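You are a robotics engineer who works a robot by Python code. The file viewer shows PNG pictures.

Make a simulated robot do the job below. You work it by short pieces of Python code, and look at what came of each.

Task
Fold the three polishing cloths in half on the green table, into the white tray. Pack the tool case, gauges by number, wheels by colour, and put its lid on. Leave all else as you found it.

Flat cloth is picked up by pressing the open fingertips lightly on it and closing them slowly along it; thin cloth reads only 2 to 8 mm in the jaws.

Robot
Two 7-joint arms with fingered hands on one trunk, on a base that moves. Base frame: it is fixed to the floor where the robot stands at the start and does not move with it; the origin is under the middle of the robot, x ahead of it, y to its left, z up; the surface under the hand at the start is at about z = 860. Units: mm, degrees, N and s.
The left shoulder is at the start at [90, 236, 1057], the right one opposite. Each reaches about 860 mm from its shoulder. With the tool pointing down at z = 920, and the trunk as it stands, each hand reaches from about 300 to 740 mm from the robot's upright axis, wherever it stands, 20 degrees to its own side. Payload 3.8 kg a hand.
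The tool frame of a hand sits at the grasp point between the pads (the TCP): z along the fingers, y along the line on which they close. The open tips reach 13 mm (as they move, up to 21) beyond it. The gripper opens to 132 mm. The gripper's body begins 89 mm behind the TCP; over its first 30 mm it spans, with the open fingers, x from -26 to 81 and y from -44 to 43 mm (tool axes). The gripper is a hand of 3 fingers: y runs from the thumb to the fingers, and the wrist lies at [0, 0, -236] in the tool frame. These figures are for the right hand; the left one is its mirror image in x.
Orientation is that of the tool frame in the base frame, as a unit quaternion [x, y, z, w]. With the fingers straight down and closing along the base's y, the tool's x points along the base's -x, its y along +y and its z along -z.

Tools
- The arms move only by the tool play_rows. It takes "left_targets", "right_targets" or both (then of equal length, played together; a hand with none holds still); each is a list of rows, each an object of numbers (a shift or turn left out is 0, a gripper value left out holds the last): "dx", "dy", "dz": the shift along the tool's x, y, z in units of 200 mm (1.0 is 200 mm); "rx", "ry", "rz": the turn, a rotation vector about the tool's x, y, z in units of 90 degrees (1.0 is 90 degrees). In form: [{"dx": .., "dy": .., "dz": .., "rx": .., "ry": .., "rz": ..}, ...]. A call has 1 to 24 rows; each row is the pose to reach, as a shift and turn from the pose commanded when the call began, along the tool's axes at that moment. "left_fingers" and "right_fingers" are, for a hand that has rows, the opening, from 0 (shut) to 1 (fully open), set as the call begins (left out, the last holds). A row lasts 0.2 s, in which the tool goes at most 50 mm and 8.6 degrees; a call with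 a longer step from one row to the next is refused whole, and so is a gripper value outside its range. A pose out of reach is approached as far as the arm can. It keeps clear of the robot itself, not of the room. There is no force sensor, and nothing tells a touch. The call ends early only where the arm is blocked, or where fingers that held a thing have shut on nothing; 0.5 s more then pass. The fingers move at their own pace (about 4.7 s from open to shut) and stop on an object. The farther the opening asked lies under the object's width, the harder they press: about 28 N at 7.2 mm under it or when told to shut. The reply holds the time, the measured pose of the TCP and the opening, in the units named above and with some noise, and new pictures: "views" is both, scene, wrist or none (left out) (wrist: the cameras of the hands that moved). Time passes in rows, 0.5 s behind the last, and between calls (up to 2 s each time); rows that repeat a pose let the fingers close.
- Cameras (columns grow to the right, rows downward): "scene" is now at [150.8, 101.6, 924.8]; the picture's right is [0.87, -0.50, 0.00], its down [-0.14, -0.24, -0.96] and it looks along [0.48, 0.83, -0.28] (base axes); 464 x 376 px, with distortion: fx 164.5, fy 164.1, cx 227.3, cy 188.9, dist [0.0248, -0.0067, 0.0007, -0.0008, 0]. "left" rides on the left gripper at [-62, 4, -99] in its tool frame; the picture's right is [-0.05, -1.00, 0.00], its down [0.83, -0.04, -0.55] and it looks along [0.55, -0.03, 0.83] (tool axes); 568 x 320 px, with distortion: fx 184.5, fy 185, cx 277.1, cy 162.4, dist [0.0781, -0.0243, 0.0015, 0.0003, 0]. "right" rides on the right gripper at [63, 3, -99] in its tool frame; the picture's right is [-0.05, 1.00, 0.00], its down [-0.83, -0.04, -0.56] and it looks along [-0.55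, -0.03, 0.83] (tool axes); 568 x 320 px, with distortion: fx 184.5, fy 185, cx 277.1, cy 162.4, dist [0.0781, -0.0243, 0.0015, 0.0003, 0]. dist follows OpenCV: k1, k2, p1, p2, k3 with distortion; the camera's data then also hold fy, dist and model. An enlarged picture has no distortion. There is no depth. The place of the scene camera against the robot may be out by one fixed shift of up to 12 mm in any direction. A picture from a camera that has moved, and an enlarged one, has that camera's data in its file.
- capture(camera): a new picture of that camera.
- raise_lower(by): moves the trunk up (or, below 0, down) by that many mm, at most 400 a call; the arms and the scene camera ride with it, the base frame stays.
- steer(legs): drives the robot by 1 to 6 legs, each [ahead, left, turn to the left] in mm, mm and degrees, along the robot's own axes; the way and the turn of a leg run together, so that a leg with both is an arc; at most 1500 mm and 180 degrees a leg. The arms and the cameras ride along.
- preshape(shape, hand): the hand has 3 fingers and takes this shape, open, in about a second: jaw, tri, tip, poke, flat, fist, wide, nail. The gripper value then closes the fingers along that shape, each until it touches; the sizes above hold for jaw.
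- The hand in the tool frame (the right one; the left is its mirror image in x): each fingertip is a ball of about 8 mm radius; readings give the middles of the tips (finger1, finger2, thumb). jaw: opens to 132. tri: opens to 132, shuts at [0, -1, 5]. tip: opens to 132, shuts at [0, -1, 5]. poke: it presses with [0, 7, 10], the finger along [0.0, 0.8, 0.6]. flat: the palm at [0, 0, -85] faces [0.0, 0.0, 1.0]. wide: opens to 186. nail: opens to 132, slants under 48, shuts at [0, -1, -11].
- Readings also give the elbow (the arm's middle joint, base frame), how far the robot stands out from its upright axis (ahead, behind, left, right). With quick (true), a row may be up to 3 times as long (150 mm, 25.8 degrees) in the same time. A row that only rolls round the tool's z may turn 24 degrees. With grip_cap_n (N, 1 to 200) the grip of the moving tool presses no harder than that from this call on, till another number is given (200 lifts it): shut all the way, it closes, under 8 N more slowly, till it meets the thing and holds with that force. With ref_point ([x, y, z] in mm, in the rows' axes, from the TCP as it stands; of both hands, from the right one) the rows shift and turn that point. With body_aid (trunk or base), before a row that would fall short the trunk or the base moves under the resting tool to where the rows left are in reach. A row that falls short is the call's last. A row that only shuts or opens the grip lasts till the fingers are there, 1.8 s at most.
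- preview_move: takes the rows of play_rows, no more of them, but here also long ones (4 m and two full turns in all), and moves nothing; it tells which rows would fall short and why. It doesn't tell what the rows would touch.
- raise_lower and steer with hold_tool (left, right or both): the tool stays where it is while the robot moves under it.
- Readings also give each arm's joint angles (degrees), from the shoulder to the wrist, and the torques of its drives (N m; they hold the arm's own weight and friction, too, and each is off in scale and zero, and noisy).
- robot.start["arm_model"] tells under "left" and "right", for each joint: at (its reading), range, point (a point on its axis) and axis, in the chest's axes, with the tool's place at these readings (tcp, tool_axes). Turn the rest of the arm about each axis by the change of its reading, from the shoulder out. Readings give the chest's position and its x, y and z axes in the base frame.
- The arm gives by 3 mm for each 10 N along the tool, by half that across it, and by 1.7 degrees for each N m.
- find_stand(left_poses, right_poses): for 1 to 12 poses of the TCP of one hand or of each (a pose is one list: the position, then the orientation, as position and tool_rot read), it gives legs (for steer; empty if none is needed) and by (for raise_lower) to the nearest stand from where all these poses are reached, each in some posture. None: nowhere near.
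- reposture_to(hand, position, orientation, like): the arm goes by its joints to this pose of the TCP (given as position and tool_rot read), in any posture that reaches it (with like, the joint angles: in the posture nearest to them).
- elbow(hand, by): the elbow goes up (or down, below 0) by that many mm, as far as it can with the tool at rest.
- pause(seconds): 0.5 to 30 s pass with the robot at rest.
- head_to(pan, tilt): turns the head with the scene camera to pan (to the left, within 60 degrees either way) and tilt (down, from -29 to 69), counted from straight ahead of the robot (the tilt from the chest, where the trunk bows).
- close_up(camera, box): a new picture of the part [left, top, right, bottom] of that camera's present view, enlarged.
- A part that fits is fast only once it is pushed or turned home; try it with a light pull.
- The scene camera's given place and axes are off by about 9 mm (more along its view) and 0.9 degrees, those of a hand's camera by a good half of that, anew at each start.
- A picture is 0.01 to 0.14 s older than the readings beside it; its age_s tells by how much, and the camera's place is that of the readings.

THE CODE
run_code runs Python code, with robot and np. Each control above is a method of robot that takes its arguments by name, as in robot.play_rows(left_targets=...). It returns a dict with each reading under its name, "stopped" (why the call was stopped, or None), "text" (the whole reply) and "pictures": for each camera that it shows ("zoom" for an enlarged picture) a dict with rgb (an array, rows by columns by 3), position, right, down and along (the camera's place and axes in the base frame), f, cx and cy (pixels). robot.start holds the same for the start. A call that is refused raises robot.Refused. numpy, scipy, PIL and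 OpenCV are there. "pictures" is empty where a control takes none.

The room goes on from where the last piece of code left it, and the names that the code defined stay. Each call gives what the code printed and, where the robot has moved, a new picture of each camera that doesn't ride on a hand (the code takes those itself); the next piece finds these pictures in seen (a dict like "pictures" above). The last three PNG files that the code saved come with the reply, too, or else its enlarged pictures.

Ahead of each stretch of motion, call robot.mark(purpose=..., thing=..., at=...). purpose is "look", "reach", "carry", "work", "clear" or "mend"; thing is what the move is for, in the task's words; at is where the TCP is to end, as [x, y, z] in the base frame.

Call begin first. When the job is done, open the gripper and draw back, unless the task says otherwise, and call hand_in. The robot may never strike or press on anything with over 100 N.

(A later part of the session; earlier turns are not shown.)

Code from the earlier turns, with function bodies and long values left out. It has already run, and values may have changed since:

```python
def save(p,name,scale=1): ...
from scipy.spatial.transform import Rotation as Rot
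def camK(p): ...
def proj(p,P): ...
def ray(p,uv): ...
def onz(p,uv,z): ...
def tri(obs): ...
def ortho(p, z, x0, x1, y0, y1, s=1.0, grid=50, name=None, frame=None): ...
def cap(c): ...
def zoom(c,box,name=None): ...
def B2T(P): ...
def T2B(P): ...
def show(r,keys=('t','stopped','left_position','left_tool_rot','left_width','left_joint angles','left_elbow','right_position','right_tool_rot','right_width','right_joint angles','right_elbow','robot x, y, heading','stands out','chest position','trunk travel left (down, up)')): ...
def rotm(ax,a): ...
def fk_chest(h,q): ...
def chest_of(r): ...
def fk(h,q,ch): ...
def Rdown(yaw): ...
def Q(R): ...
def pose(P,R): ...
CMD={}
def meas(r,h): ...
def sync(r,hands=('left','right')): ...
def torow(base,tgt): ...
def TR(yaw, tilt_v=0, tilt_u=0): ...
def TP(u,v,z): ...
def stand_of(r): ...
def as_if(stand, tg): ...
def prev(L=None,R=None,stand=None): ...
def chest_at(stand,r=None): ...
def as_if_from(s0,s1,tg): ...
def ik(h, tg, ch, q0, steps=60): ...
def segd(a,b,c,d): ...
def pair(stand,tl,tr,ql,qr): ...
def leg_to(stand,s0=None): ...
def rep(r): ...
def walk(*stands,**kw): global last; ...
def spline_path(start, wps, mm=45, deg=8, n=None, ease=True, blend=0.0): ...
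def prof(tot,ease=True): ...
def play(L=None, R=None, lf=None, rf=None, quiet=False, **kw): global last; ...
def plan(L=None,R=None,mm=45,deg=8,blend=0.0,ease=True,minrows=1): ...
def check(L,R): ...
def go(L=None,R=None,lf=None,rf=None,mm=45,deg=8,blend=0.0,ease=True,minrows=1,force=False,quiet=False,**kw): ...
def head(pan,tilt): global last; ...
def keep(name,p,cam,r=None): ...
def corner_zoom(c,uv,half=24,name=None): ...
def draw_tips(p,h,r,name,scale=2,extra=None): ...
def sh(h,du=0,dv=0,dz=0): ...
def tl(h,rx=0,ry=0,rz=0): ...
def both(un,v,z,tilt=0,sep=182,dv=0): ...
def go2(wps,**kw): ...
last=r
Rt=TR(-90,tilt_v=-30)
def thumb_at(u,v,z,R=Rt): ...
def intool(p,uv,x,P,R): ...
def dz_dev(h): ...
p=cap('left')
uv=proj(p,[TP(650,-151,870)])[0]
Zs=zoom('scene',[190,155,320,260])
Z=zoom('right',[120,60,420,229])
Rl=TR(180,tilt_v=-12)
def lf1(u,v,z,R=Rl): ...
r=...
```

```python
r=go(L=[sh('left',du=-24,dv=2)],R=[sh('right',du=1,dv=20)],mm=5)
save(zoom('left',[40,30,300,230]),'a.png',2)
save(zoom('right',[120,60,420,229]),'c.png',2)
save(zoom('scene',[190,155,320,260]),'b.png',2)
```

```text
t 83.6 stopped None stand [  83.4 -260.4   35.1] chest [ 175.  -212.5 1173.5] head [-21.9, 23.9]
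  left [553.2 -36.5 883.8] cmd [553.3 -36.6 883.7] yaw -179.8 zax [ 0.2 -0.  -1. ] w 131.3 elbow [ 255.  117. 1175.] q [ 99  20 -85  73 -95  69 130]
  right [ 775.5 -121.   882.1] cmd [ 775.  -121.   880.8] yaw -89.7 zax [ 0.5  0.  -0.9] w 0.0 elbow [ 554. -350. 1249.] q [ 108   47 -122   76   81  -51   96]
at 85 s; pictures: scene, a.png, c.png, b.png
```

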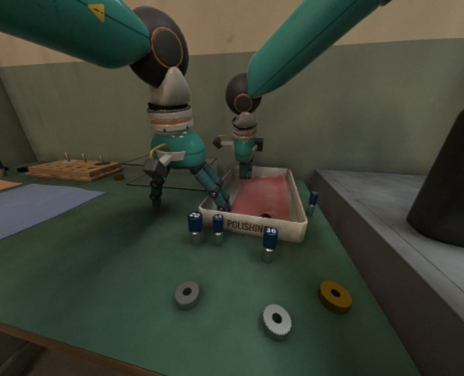

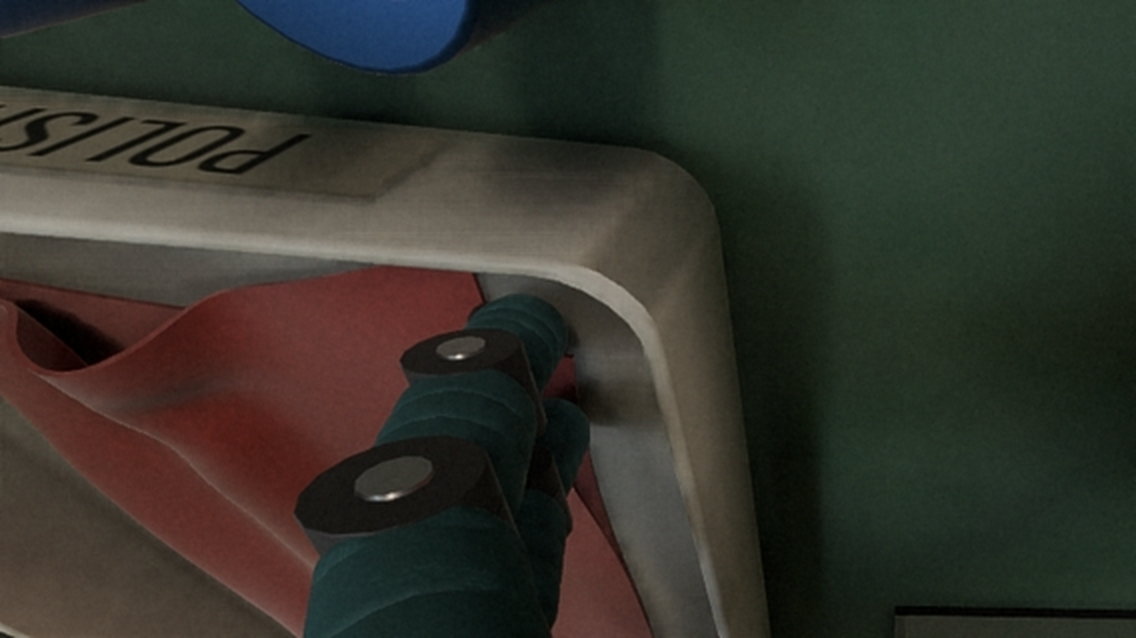

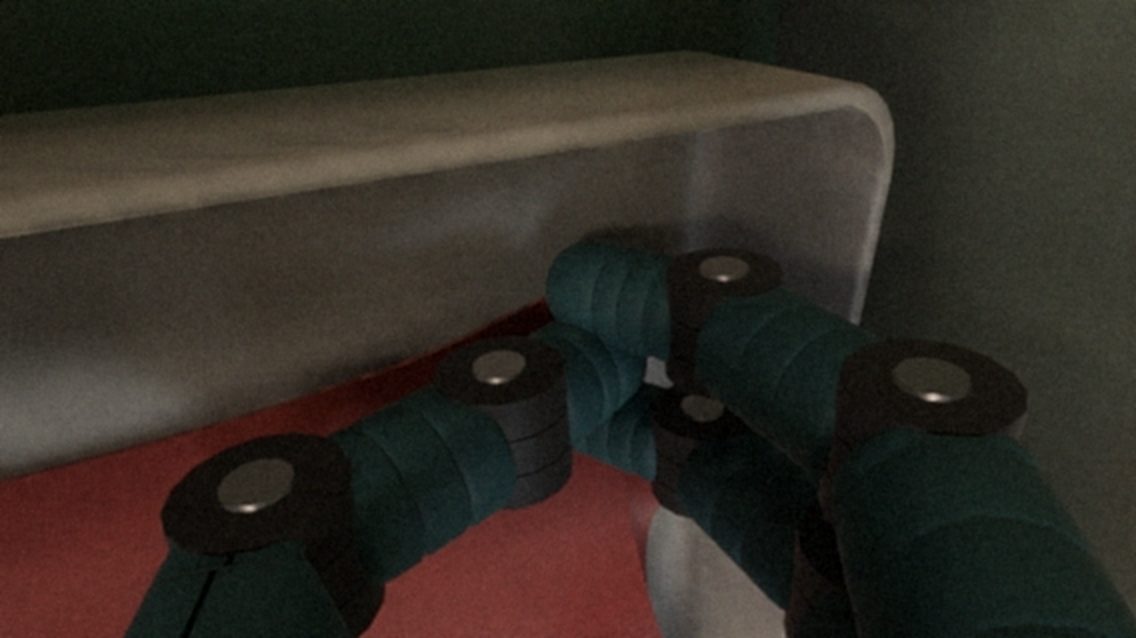

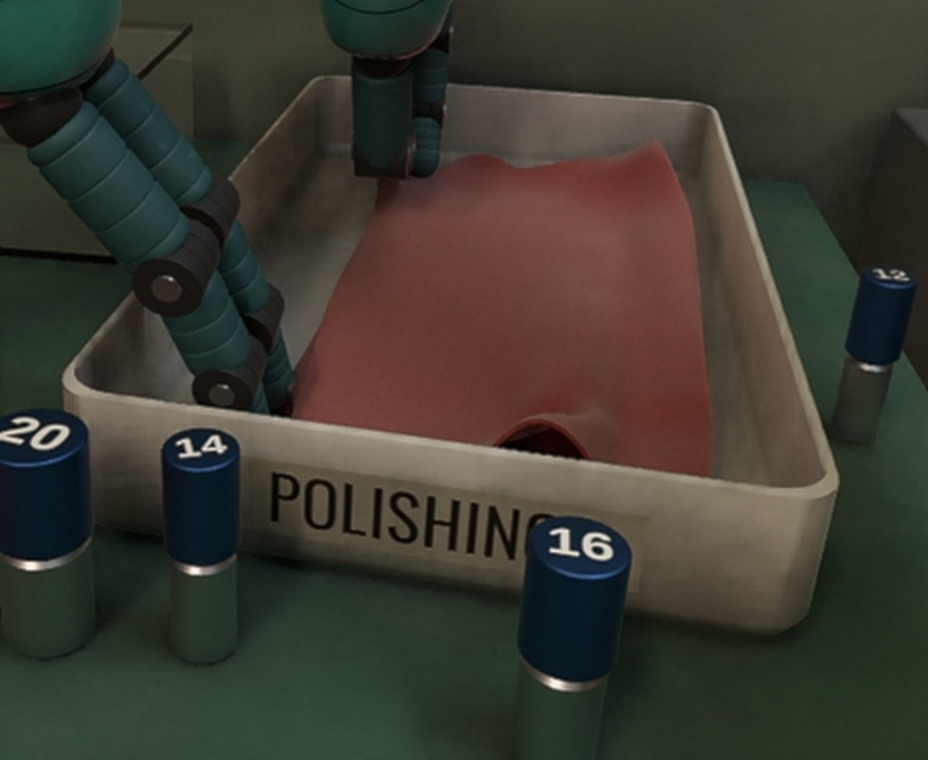

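```python
robot.mark(purpose='clear',thing='red polishing cloth',at=list(TP(700,-140,990)))
r=go(L=[sh('left',dz=25),(TP(530,-50,985),TR(180))],R=[sh('right',du=-5,dz=25),(TP(730,-165,1000),TR(-30,tilt_v=-10))],mm=30,blend=1,rf=0.3)
p=cap('left');uv=proj(p,[TP(600,-151,870)])[0];Z=corner_zoom('left',uv,90)
ortho(Z,870,490,830,-280,-50,3,25,'a.png',frame=T2B)
Zs=zoom('scene',[190,155,320,260]);save(Zs,'b.png',2)
ortho(zoom('right',[150,20,450,189]),870,490,830,-280,-50,3,25,'c.png',frame=T2B)
```

```text
t 87.4 stopped None stand [  83.4 -260.4   35.1] chest [ 175.3 -212.2 1173.6] head [-21.9, 23.9]
  left [529.6 -50.4 985. ] cmd [530. -50. 985.] yaw 179.9 zax [-0. -0. -1.] w 131.3 elbow [ 267.   91. 1229.] q [108  18 -79  65 -81  88 124]
  right [ 730.7 -164.5  999.4] cmd [ 730. -165. 1000.] yaw -29.6 zax [ 0.2  0.  -1. ] w 39.6 elbow [ 550. -420. 1305.] q [ 116   61 -111   78  108  -69    9]
at 87 s; pictures: scene, a.png, b.png, c.png
```

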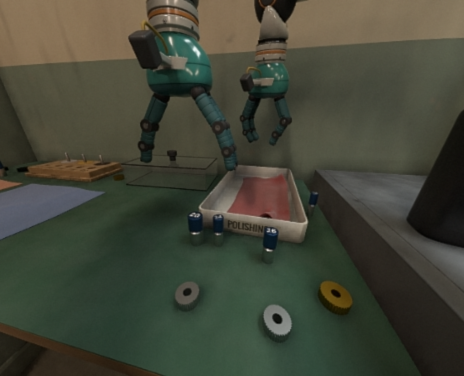

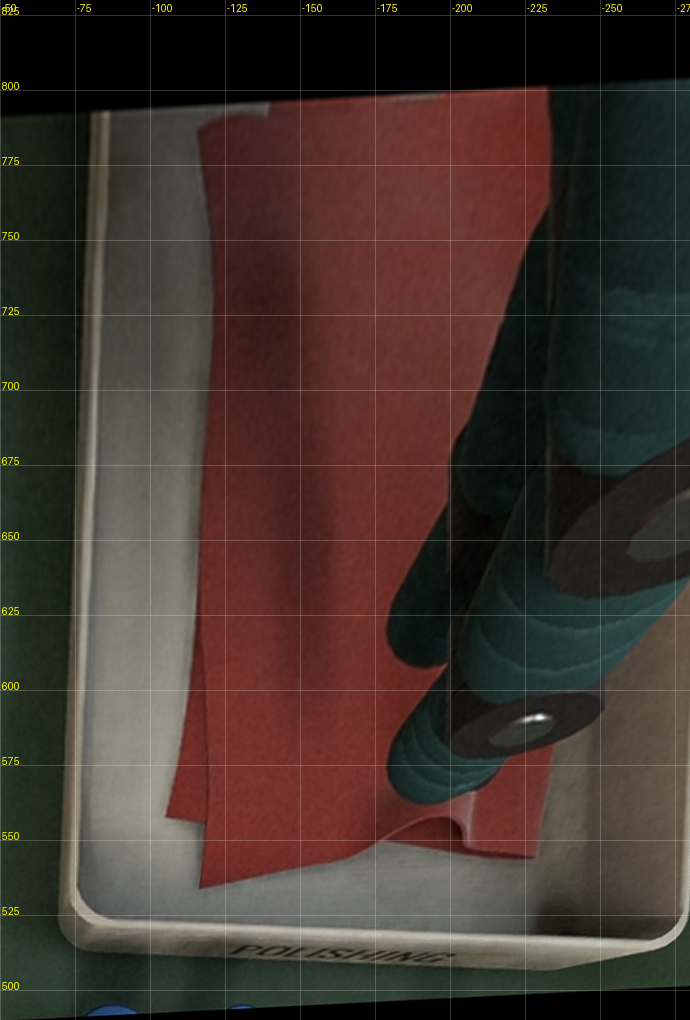

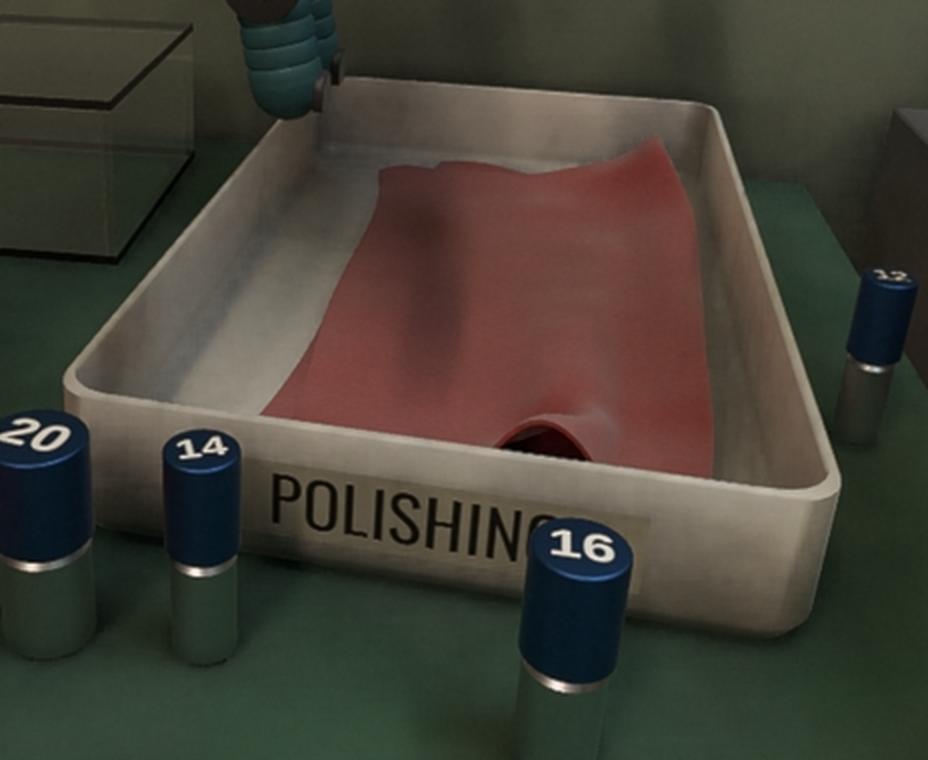

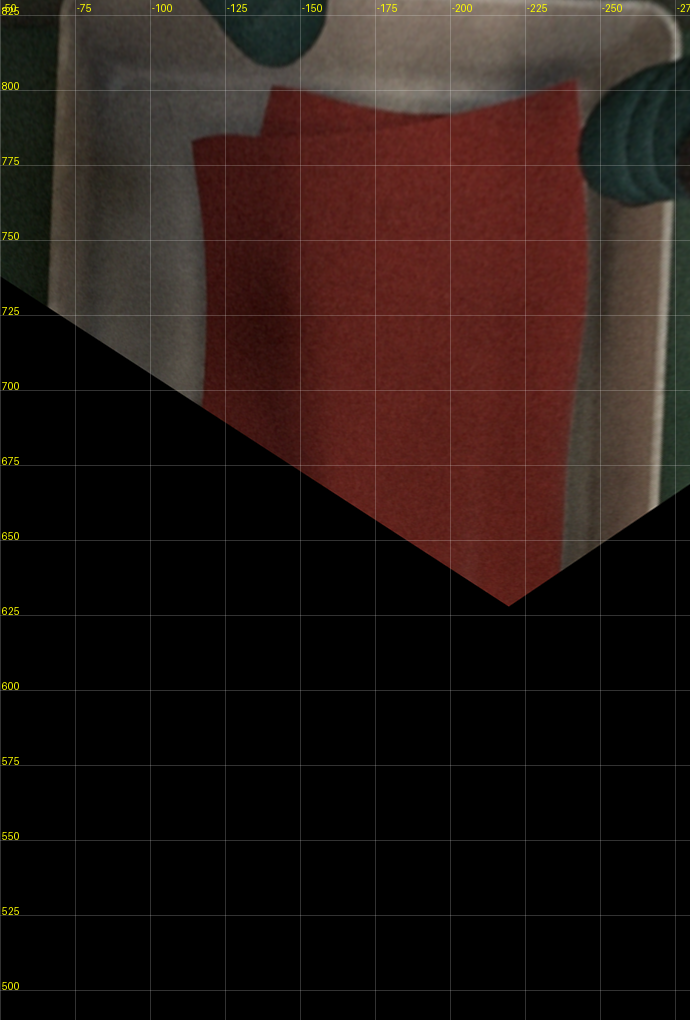

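```python
def press(hands,need,step=1.6,n=7):
    for i in range(n):
        d={h:dz_dev(h) for h in hands};print({h:(round(CMD[h][0][2],1),round(d[h],1)) for h in hands})
        if all(d[h]>=need[h] for h in hands): break
        kw={('L' if h=='left' else 'R'):[sh(h,dz=0 if d[h]>=need[h] else (-step if d[h]<0.6 else -(need[h]-d[h]+0.4)))] for h in hands}
        play(quiet=True,**kw)
robot.mark(purpose='mend',thing='red polishing cloth',at=list(TP(760,-122,881)))
r=go(L=[lf1(563,-109.5,925),lf1(563,-109.5,890),lf1(563,-109.5,874.5)],R=[(TP(752,-126,935),Rt),(TP(761,-122.5,900),Rt),(TP(761,-122.5,880.5),Rt)],mm=16,rf=0,blend=0.7)
print(dz_dev('left'),dz_dev('right'))
save(zoom('left',[90,70,250,190]),'a.png',2)
save(zoom('right',[120,60,420,229]),'c.png',2)
save(zoom('scene',[190,155,320,260]),'b.png',2)
```

```text
t 90.4 stopped None stand [  83.3 -260.3   35.1] chest [ 174.7 -212.8 1173.7] head [-21.9, 23.9]
  left [574.4 -36.7 883.6] cmd [574.3 -36.1 882.4] yaw 180.0 zax [ 0.2 -0.  -1. ] w 131.0 elbow [ 264.   99. 1170.] q [ 99  16 -84  64 -94  69 124]
  right [ 761.5 -122.   882.2] cmd [ 761.  -122.5  880.5] yaw -89.7 zax [ 0.5  0.  -0.9] w 0.0 elbow [ 554. -353. 1255.] q [ 108   48 -122   80   79  -51   99]
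1.177524482651961 1.7000000000000455
at 91 s; pictures: scene, a.png, c.png, b.png
```

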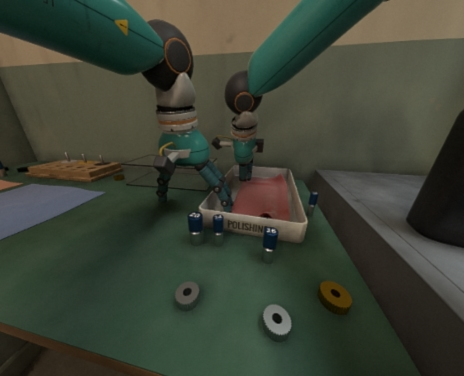

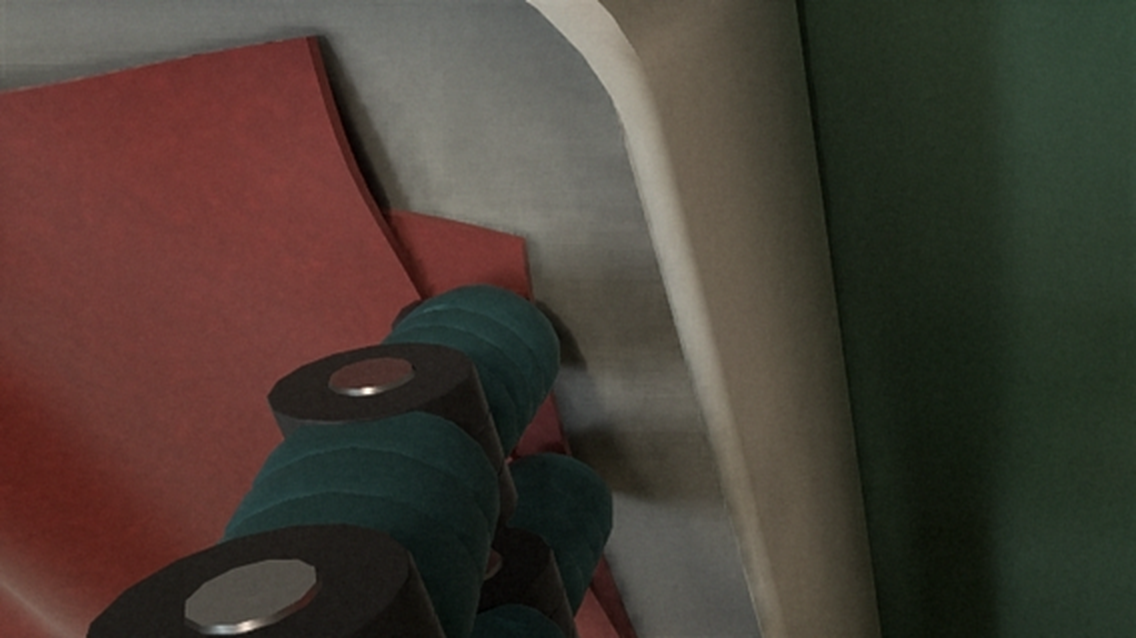

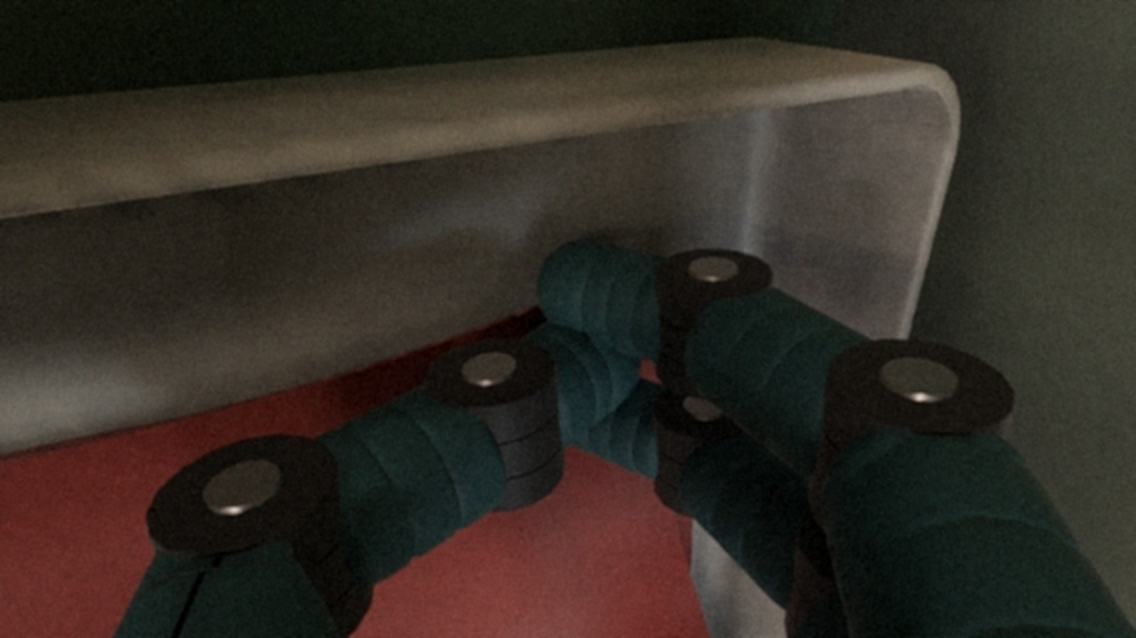

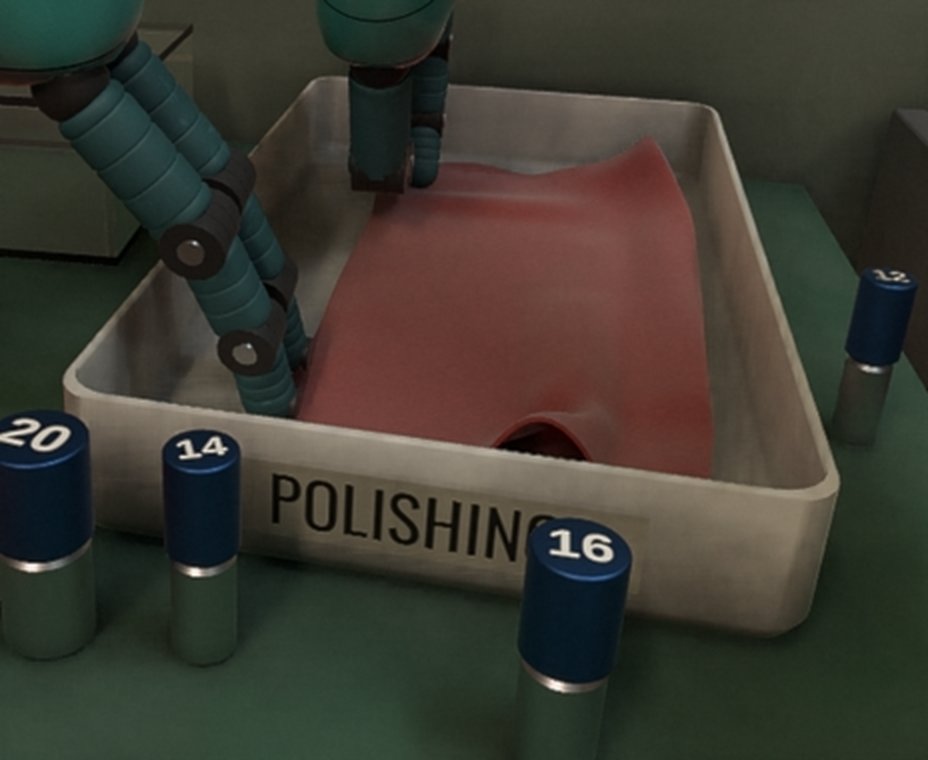

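```python
r=go(L=[sh('left',du=-4,dv=1,dz=-0.8)],R=[sh('right',du=19,dv=-4)],mm=4)
save(zoom('left',[90,70,250,190]),'a.png',2)
save(zoom('right',[120,60,420,229]),'c.png',2)
save(zoom('scene',[190,155,320,260]),'b.png',2)
```

```text
t 92.0 stopped None stand [  83.3 -260.3   35.1] chest [ 174.4 -212.9 1173.7] head [-21.9, 23.9]
  left [571.1 -36.8 884.2] cmd [570.3 -35.1 881.6] yaw -179.8 zax [ 0.2 -0.  -1. ] w 131.3 elbow [ 263.  103. 1171.] q [ 99  17 -84  66 -94  69 125]
  right [ 778.6 -124.6  882.8] cmd [ 780.  -126.5  880.5] yaw -89.8 zax [ 0.5  0.  -0.9] w 0.0 elbow [ 555. -352. 1250.] q [ 108   47 -122   76   82  -50   94]
at 92 s; pictures: scene, a.png, c.png, b.png
```

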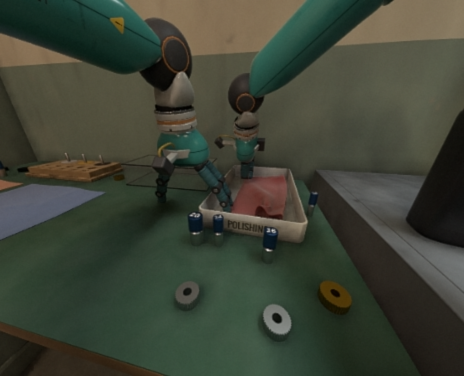

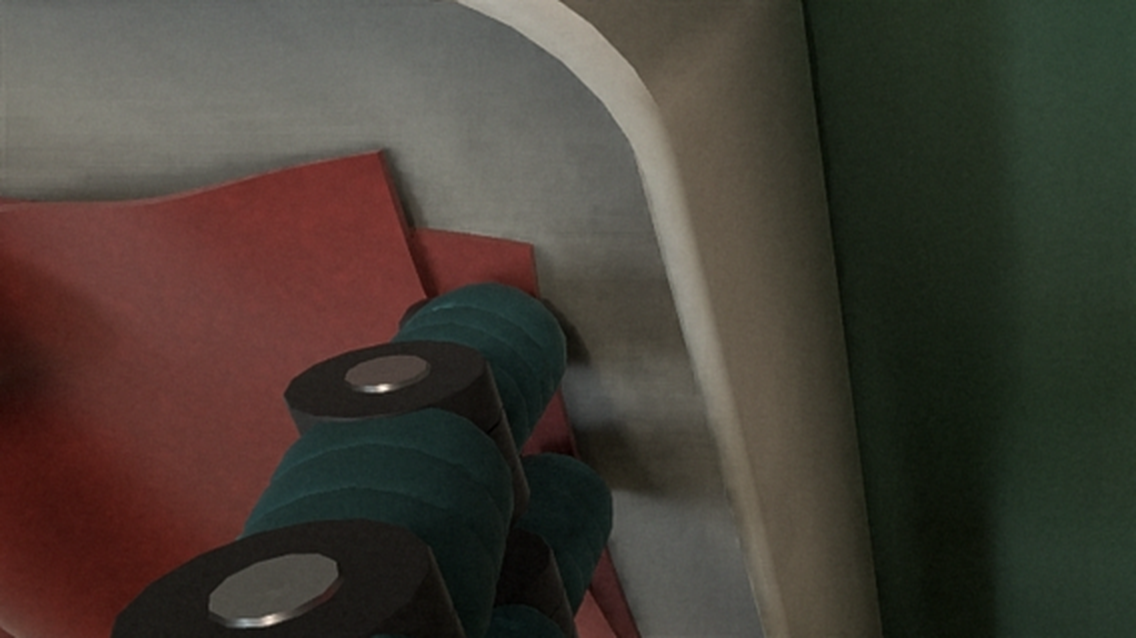

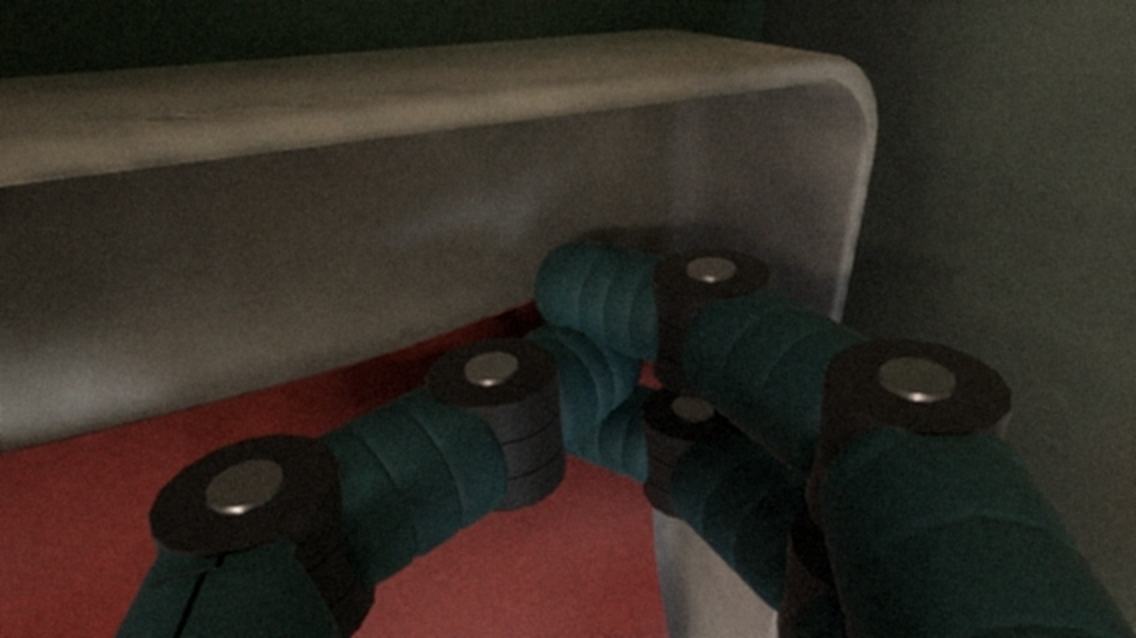

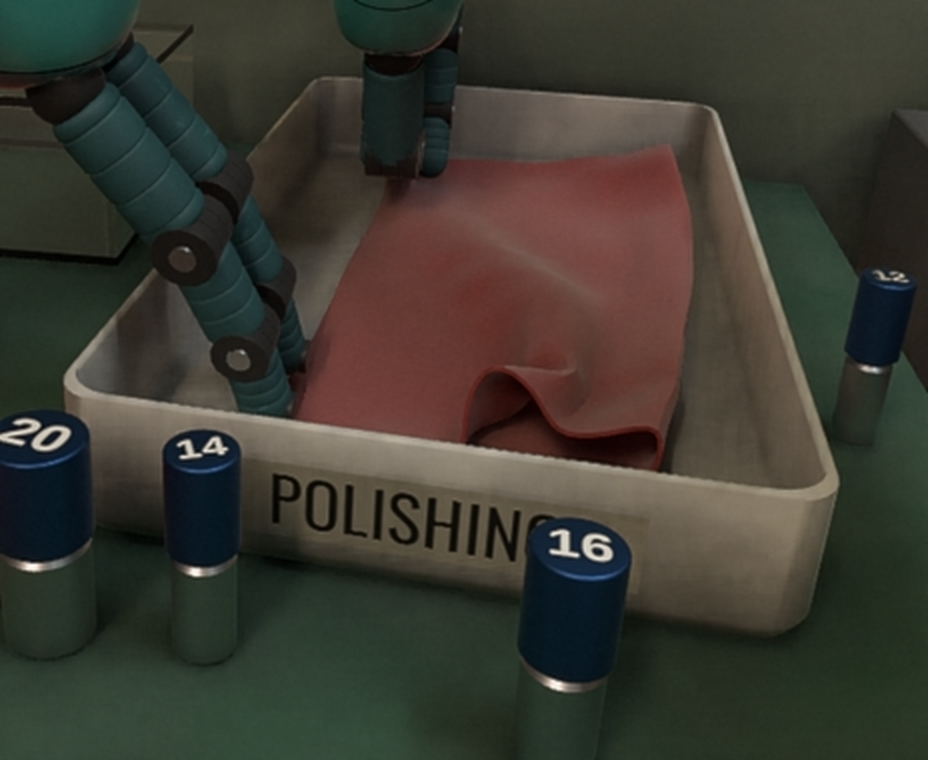

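```python
robot.mark(purpose='clear',thing='red polishing cloth',at=list(TP(700,-140,990)))
r=go(L=[sh('left',dv=3,dz=30),(TP(520,-35,990),TR(180))],R=[sh('right',dz=0.5),sh('right',du=-3,dz=25),(TP(730,-165,1000),TR(-30,tilt_v=-10))],mm=30,blend=0.5,rf=0.3)
p=cap('left');uv=proj(p,[TP(620,-151,870)])[0];Z=corner_zoom('left',uv,90)
ortho(Z,870,490,830,-280,-50,3,25,'a.png',frame=T2B)
Zs=zoom('scene',[190,155,320,260]);save(Zs,'b.png',2)
ortho(zoom('right',[150,20,450,189]),870,620,830,-280,-50,3,25,'c.png',frame=T2B)
```

```text
t 94.9 stopped None stand [  83.3 -260.3   35.1] chest [ 174.2 -213.4 1174.7] head [-21.9, 23.9]
  left [519.  -35.7 989.4] cmd [520. -35. 990.] yaw 179.9 zax [-0. -0. -1.] w 131.0 elbow [ 257.  107. 1233.] q [107  21 -79  68 -80  88 124]
  right [ 730.5 -164.8  998.8] cmd [ 730. -165. 1000.] yaw -29.6 zax [ 0.2  0.  -1. ] w 39.6 elbow [ 549. -419. 1305.] q [ 115   61 -111   78  108  -69    9]
at 95 s; pictures: scene, a.png, b.png, c.png
```

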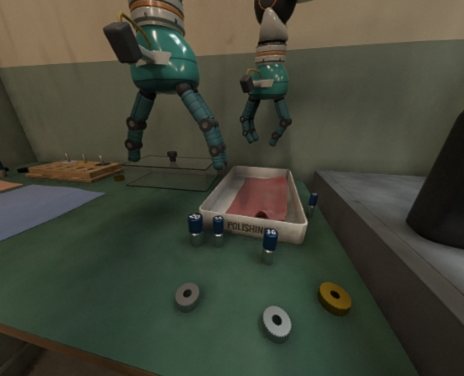

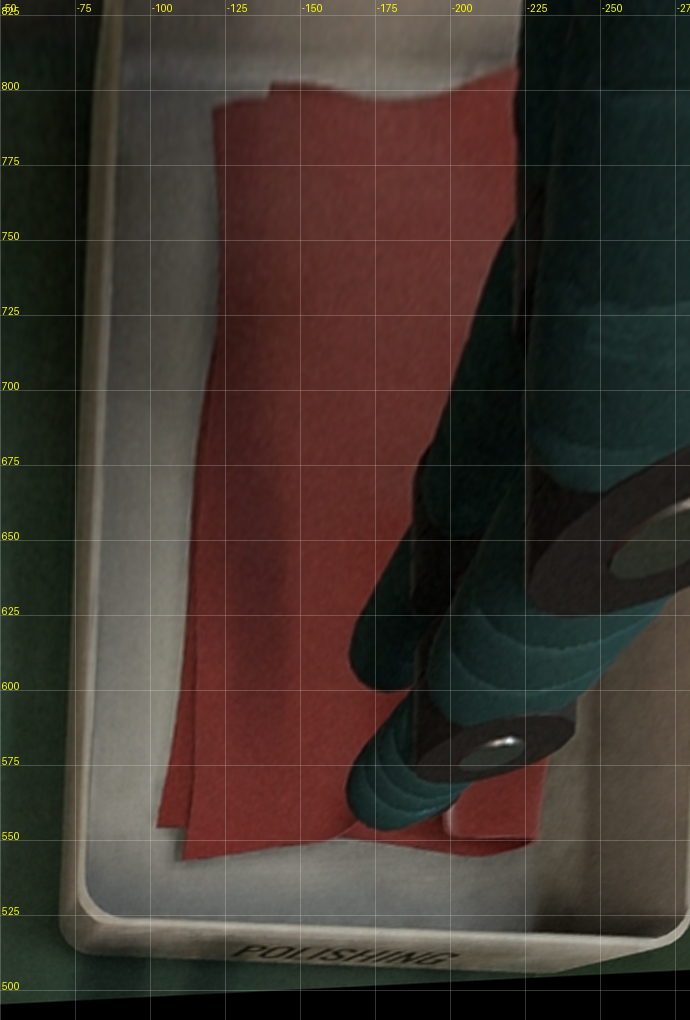

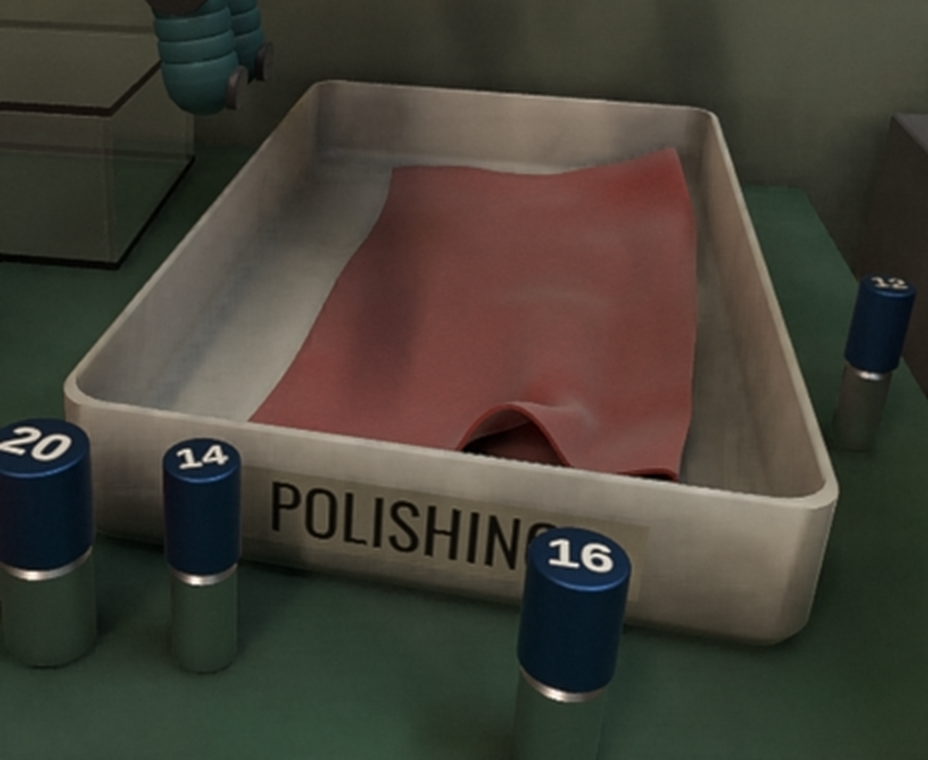

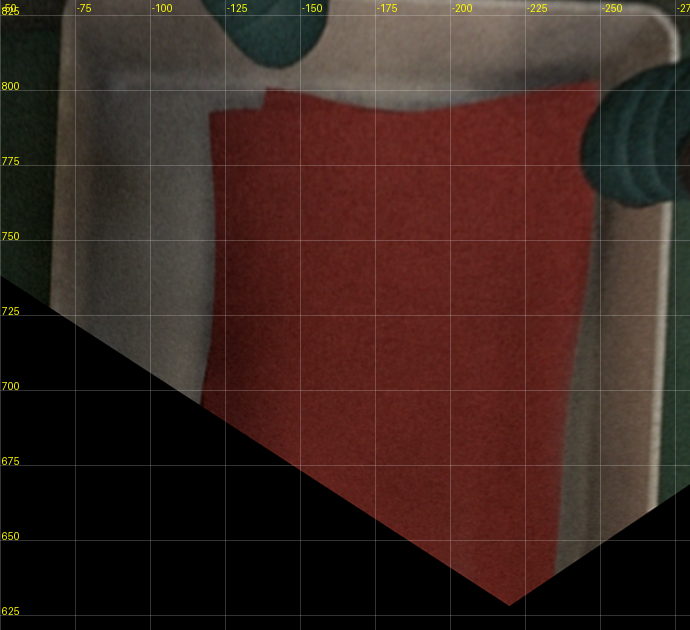

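```python
robot.mark(purpose='reach',thing='blue polishing cloth',at=list(TP(590,343,975)))
r=robot.preshape(shape='jaw',hand='right');last=r
r=walk((5,160,35))
def both0(un,v,z,tilt=0,sep=218,dv=0):
    return (TP(un,v,z),TR(0,tilt_u=tilt)),(TP(un+sep,v+dv,z),TR(0,tilt_u=tilt))
PL,PR=plan(L=[(TP(395,365,985),TR(90)),(TP(372,349,965),TR(0))],R=[(TP(590,343,965),TR(0))],deg=12,minrows=15)
print(check(PL,PR),len(PL))
W=[both0(372,349,878),both0(372,349,990)]
print(prev(L=[PL[7],PL[-1]]+[w[0] for w in W],R=[PR[7],PR[-1]]+[w[1] for w in W])['text'].split('\n')[0])
W=[both0(545,-60,1060,15),both0(545,-60,1000,15),both0(545,-195,905,0)]
print(prev(L=[PL[7],PL[-1]]+[as_if((78,-255,33),w[0]) for w in W],R=[PR[7],PR[-1]]+[as_if((78,-255,33),w[1]) for w in W])['text'].split('\n')[:2])
```

```text
t 100.1 stopped None stand [ -3.8 159.   35.4] chest [ -69.4  140.7 1174.8] head [-21.9, 23.9]
  left [436.3 388.3 989.7] cmd [436.3 388.3 989.7] yaw -180.0 zax [-0. -0. -1.] w 131.0 elbow [ 173.  528. 1233.] q [108  21 -79  68 -80  88 124]
  right [647.7 259.3 999.7] cmd [647.7 259.3 999.7] yaw -29.3 zax [ 0.2  0.  -1. ] w 131.3 elbow [ 467.    3. 1305.] q [ 115   61 -111   78  108  -69    9]
(False, ['left hand would fall short: row 17 (row 17: joint 3, 7 at its end (1 is at the shoulder); short by 1.0 mm and 94.0 degrees; another posture of the arm reaches the last pose; with body_aid the robot looks for a place from which the rows are in reach)']) 17
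left hand would fall short: row 2, 3, 4 (row 2: joint 3, 7 at its end (1 is at the shoulder); short by 12.0 mm and 95.0 degrees; another posture of the arm reaches the last pose; with body_aid the robot looks for a place from which the rows are in reach)
['left hand would fall short: row 2, 3 (row 2: joint 3, 7 at its end (1 is at the shoulder); short by 12.0 mm and 95.0 degrees; another posture of the arm reaches the last pose; with body_aid the robot looks for a place from which the rows are in reach)', 'left fingertips at the last pose, as now bent (base frame): [[306.0, 474.0, 900.0], [284.0, 463.0, 900.0], [360.0, 335.0, 901.0]]']
at 100 s; pictures: scene
```

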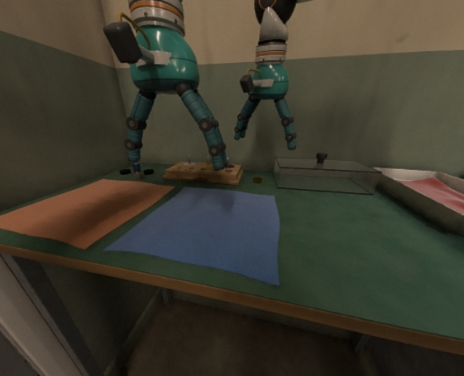

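```python
def torows(base,W):
    out=[];prevv=np.zeros(3)
    for w in W:
        d=torow(base,w);rv=np.array([d['rx'],d['ry'],d['rz']]);n=np.linalg.norm(rv)
        if n>1e-6:
            alt=rv-4*rv/n
            if np.linalg.norm(alt-prevv)<np.linalg.norm(rv-prevv): rv=alt
        d['rx'],d['ry'],d['rz']=[float(x) for x in rv];prevv=rv;out.append(d)
    return out
def prev(L=None,R=None,stand=None):
    kw={}
    for h,W in (('left',L),('right',R)):
        if W is not None: kw[h+'_targets']=torows(CMD[h],[as_if(stand,w) if stand is not None else w for w in W])
    return robot.preview_move(**kw)
def play(L=None,R=None,lf=None,rf=None,quiet=False,**kw):
    global last
    n=len(L if L is not None else R);i=0;out=None
    nch=int(np.ceil(n/24));sz=int(np.ceil(n/nch))
    while i<n:
        k=dict(kw)
        for h,W,f in (('left',L,lf),('right',R,rf)):
            if W is not None:
                k[h+'_targets']=torows(CMD[h],W[i:i+sz])
                if f is not None: k[h+'_fingers']=float(f)
        out=robot.play_rows(**k);last=out
        for h,W in (('left',L),('right',R)):
            if W is not None: CMD[h]=W[i:i+sz][-1]
        if out['stopped'] or 'short' in out['text']:
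            print('!!',out['stopped'],[x for x in out['text'].split('\n') if 'short' in x])
            if out['stopped']: sync(out)
            else: sync(out,[h for h,W in (('left',L),('right',R)) if W is not None])
            break
        i+=sz
    if not quiet: rep(out)
    return out
PL,PR=plan(L=[(TP(395,365,985),TR(90)),(TP(372,349,965),TR(0))],R=[(TP(590,343,965),TR(0))],deg=12,minrows=15)
print(check(PL,PR),len(PL))
W=[both0(372,349,878),both0(372,349,990)]
print(prev(L=[PL[7],PL[-1]]+[w[0] for w in W],R=[PR[7],PR[-1]]+[w[1] for w in W])['text'].split('\n')[0])
W=[both0(545,-60,1060,15),both0(545,-60,1000,15),both0(545,-195,905,0)]
print(prev(L=[PL[7],PL[-1]]+[as_if((78,-255,33),w[0]) for w in W],R=[PR[7],PR[-1]]+[as_if((78,-255,33),w[1]) for w in W])['text'].split('\n')[:1])
```

```text
(True, ['every row is in reach']) 17
every row is in reach
['every row is in reach']
at 100 s; pictures: scene
```

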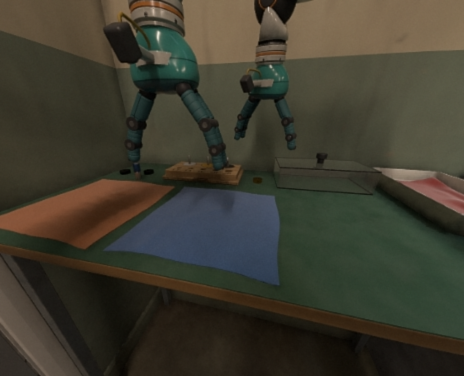

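```python
r=play(PL,PR,lf=0.34,rf=0.34,quick=True)
L6=keep('L6',cap('left'),'left');R6=keep('R6',cap('right'),'right');S6=keep('S6',cap('scene'),'scene')
ortho(L6,864,310,480,190,510,3,10,'a.png',frame=T2B)
ortho(R6,864,500,670,190,510,3,10,'b.png',frame=T2B)
ortho(S6,864,310,670,190,510,2.5,25,'c.png',frame=T2B)
```

```text
t 104.0 stopped None stand [ -3.9 159.1  35.4] chest [ -69.1  140.5 1174.8] head [-21.9, 23.9]
  left [372.3 348.6 965.3] cmd [372. 349. 965.] yaw 0.0 zax [ 0.  0. -1.] w 44.4 elbow [ 158.  557. 1208.] q [102  25 -75  90 -87  88 -40]
  right [590.3 343.4 965.2] cmd [590. 343. 965.] yaw -0.2 zax [-0.  0. -1.] w 45.1 elbow [ 467.   78. 1266.] q [ 109   47 -104   65  115  -75  -20]
at 104 s; pictures: scene, a.png, b.png, c.png
```

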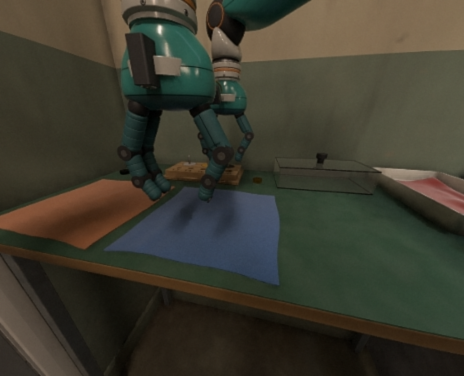

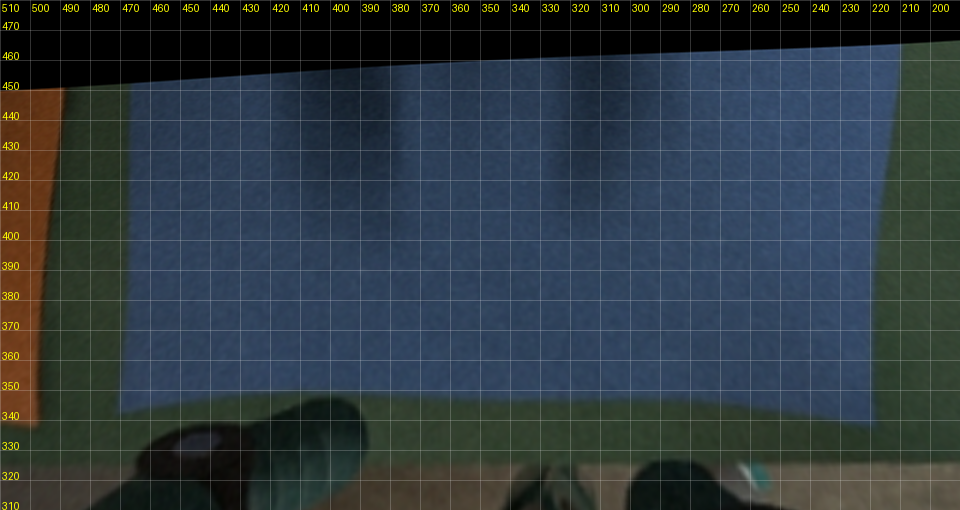

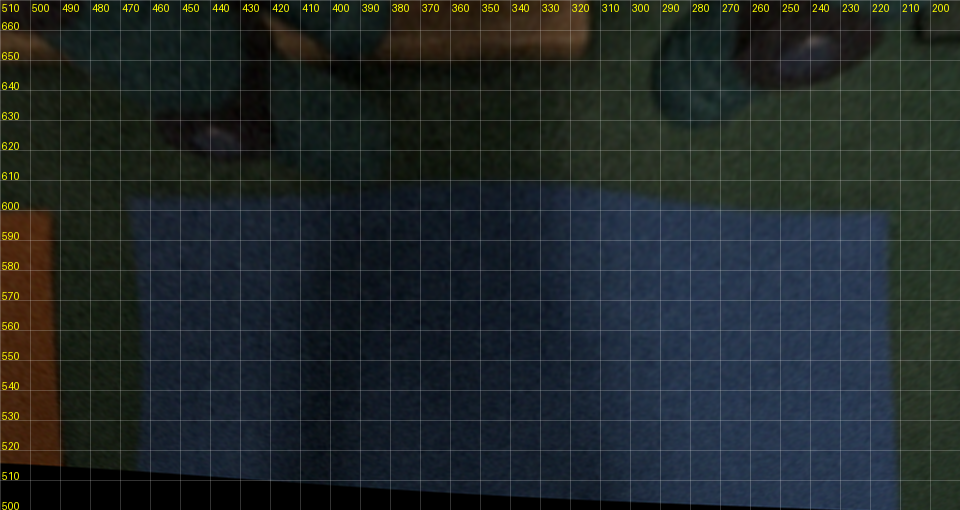

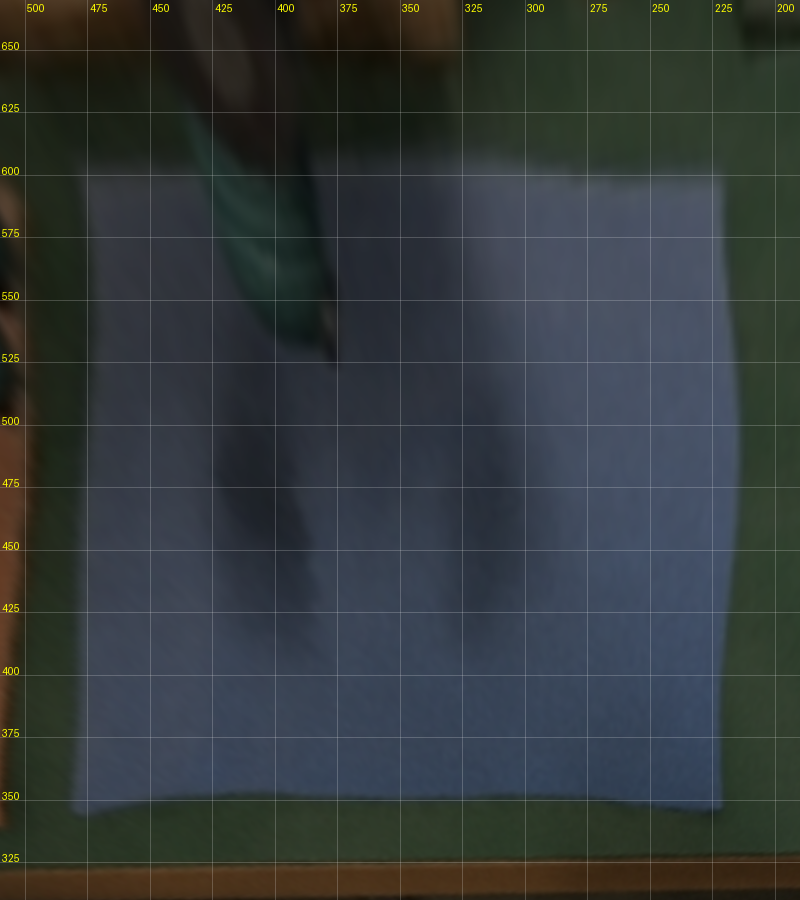

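```python
def lean(R,rx): return R@Rot.from_rotvec(np.radians([rx,0,0])).as_matrix()
RL0=lean(TR(0),-0.3);RR0=lean(TR(0),-0.8)
robot.mark(purpose='reach',thing='blue polishing cloth',at=list(TP(590,340.5,877)))
r=go(L=[(TP(371,344.5,895),RL0),(TP(371,344.5,877),RL0)],R=[(TP(590,340.5,895),RR0),(TP(590,340.5,876.5),RR0)],mm=20)
for h in ('left','right'):
    P,R=meas(last,h);print(h,round(dz_dev(h),1),np.degrees(Rot.from_matrix(CMD[h][1].T@R).as_rotvec()).round(2).tolist(),last[h+'_fingertips'])
save(zoom('left',[180,90,380,202]),'a.png',2);save(zoom('right',[180,100,380,212]),'b.png',2)
save(zoom('scene',[120,180,280,300]),'c.png',2)
```

```text
t 105.6 stopped None stand [ -3.9 159.1  35.4] chest [ -69.9  140.3 1174.7] head [-21.9, 23.9]
  left [371.4 344.4 879.6] cmd [371.  344.5 877. ] yaw -0.2 zax [ 0.  0. -1.] w 44.8 elbow [ 161.  551. 1160.] q [ 95  22 -81  88 -94  82 -40]
  right [590.  340.8 879.3] cmd [590.  340.5 876.5] yaw -0.3 zax [ 0.  0. -1.] w 45.9 elbow [ 472.   86. 1222.] q [ 101   44 -106   64  112  -66  -19]
left 2.6 [-0.01, -0.18, 0.18] [[-12.1, 31.0, 5.3], [12.1, 29.8, 5.8], [-0.1, -31.6, 4.2]]
right 2.8 [0.22, -0.01, 0.32] [[11.9, 30.1, 4.0], [-12.3, 30.4, 4.7], [-0.4, -32.3, 4.1]]
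at 106 s; pictures: scene, a.png, b.png, c.png
```

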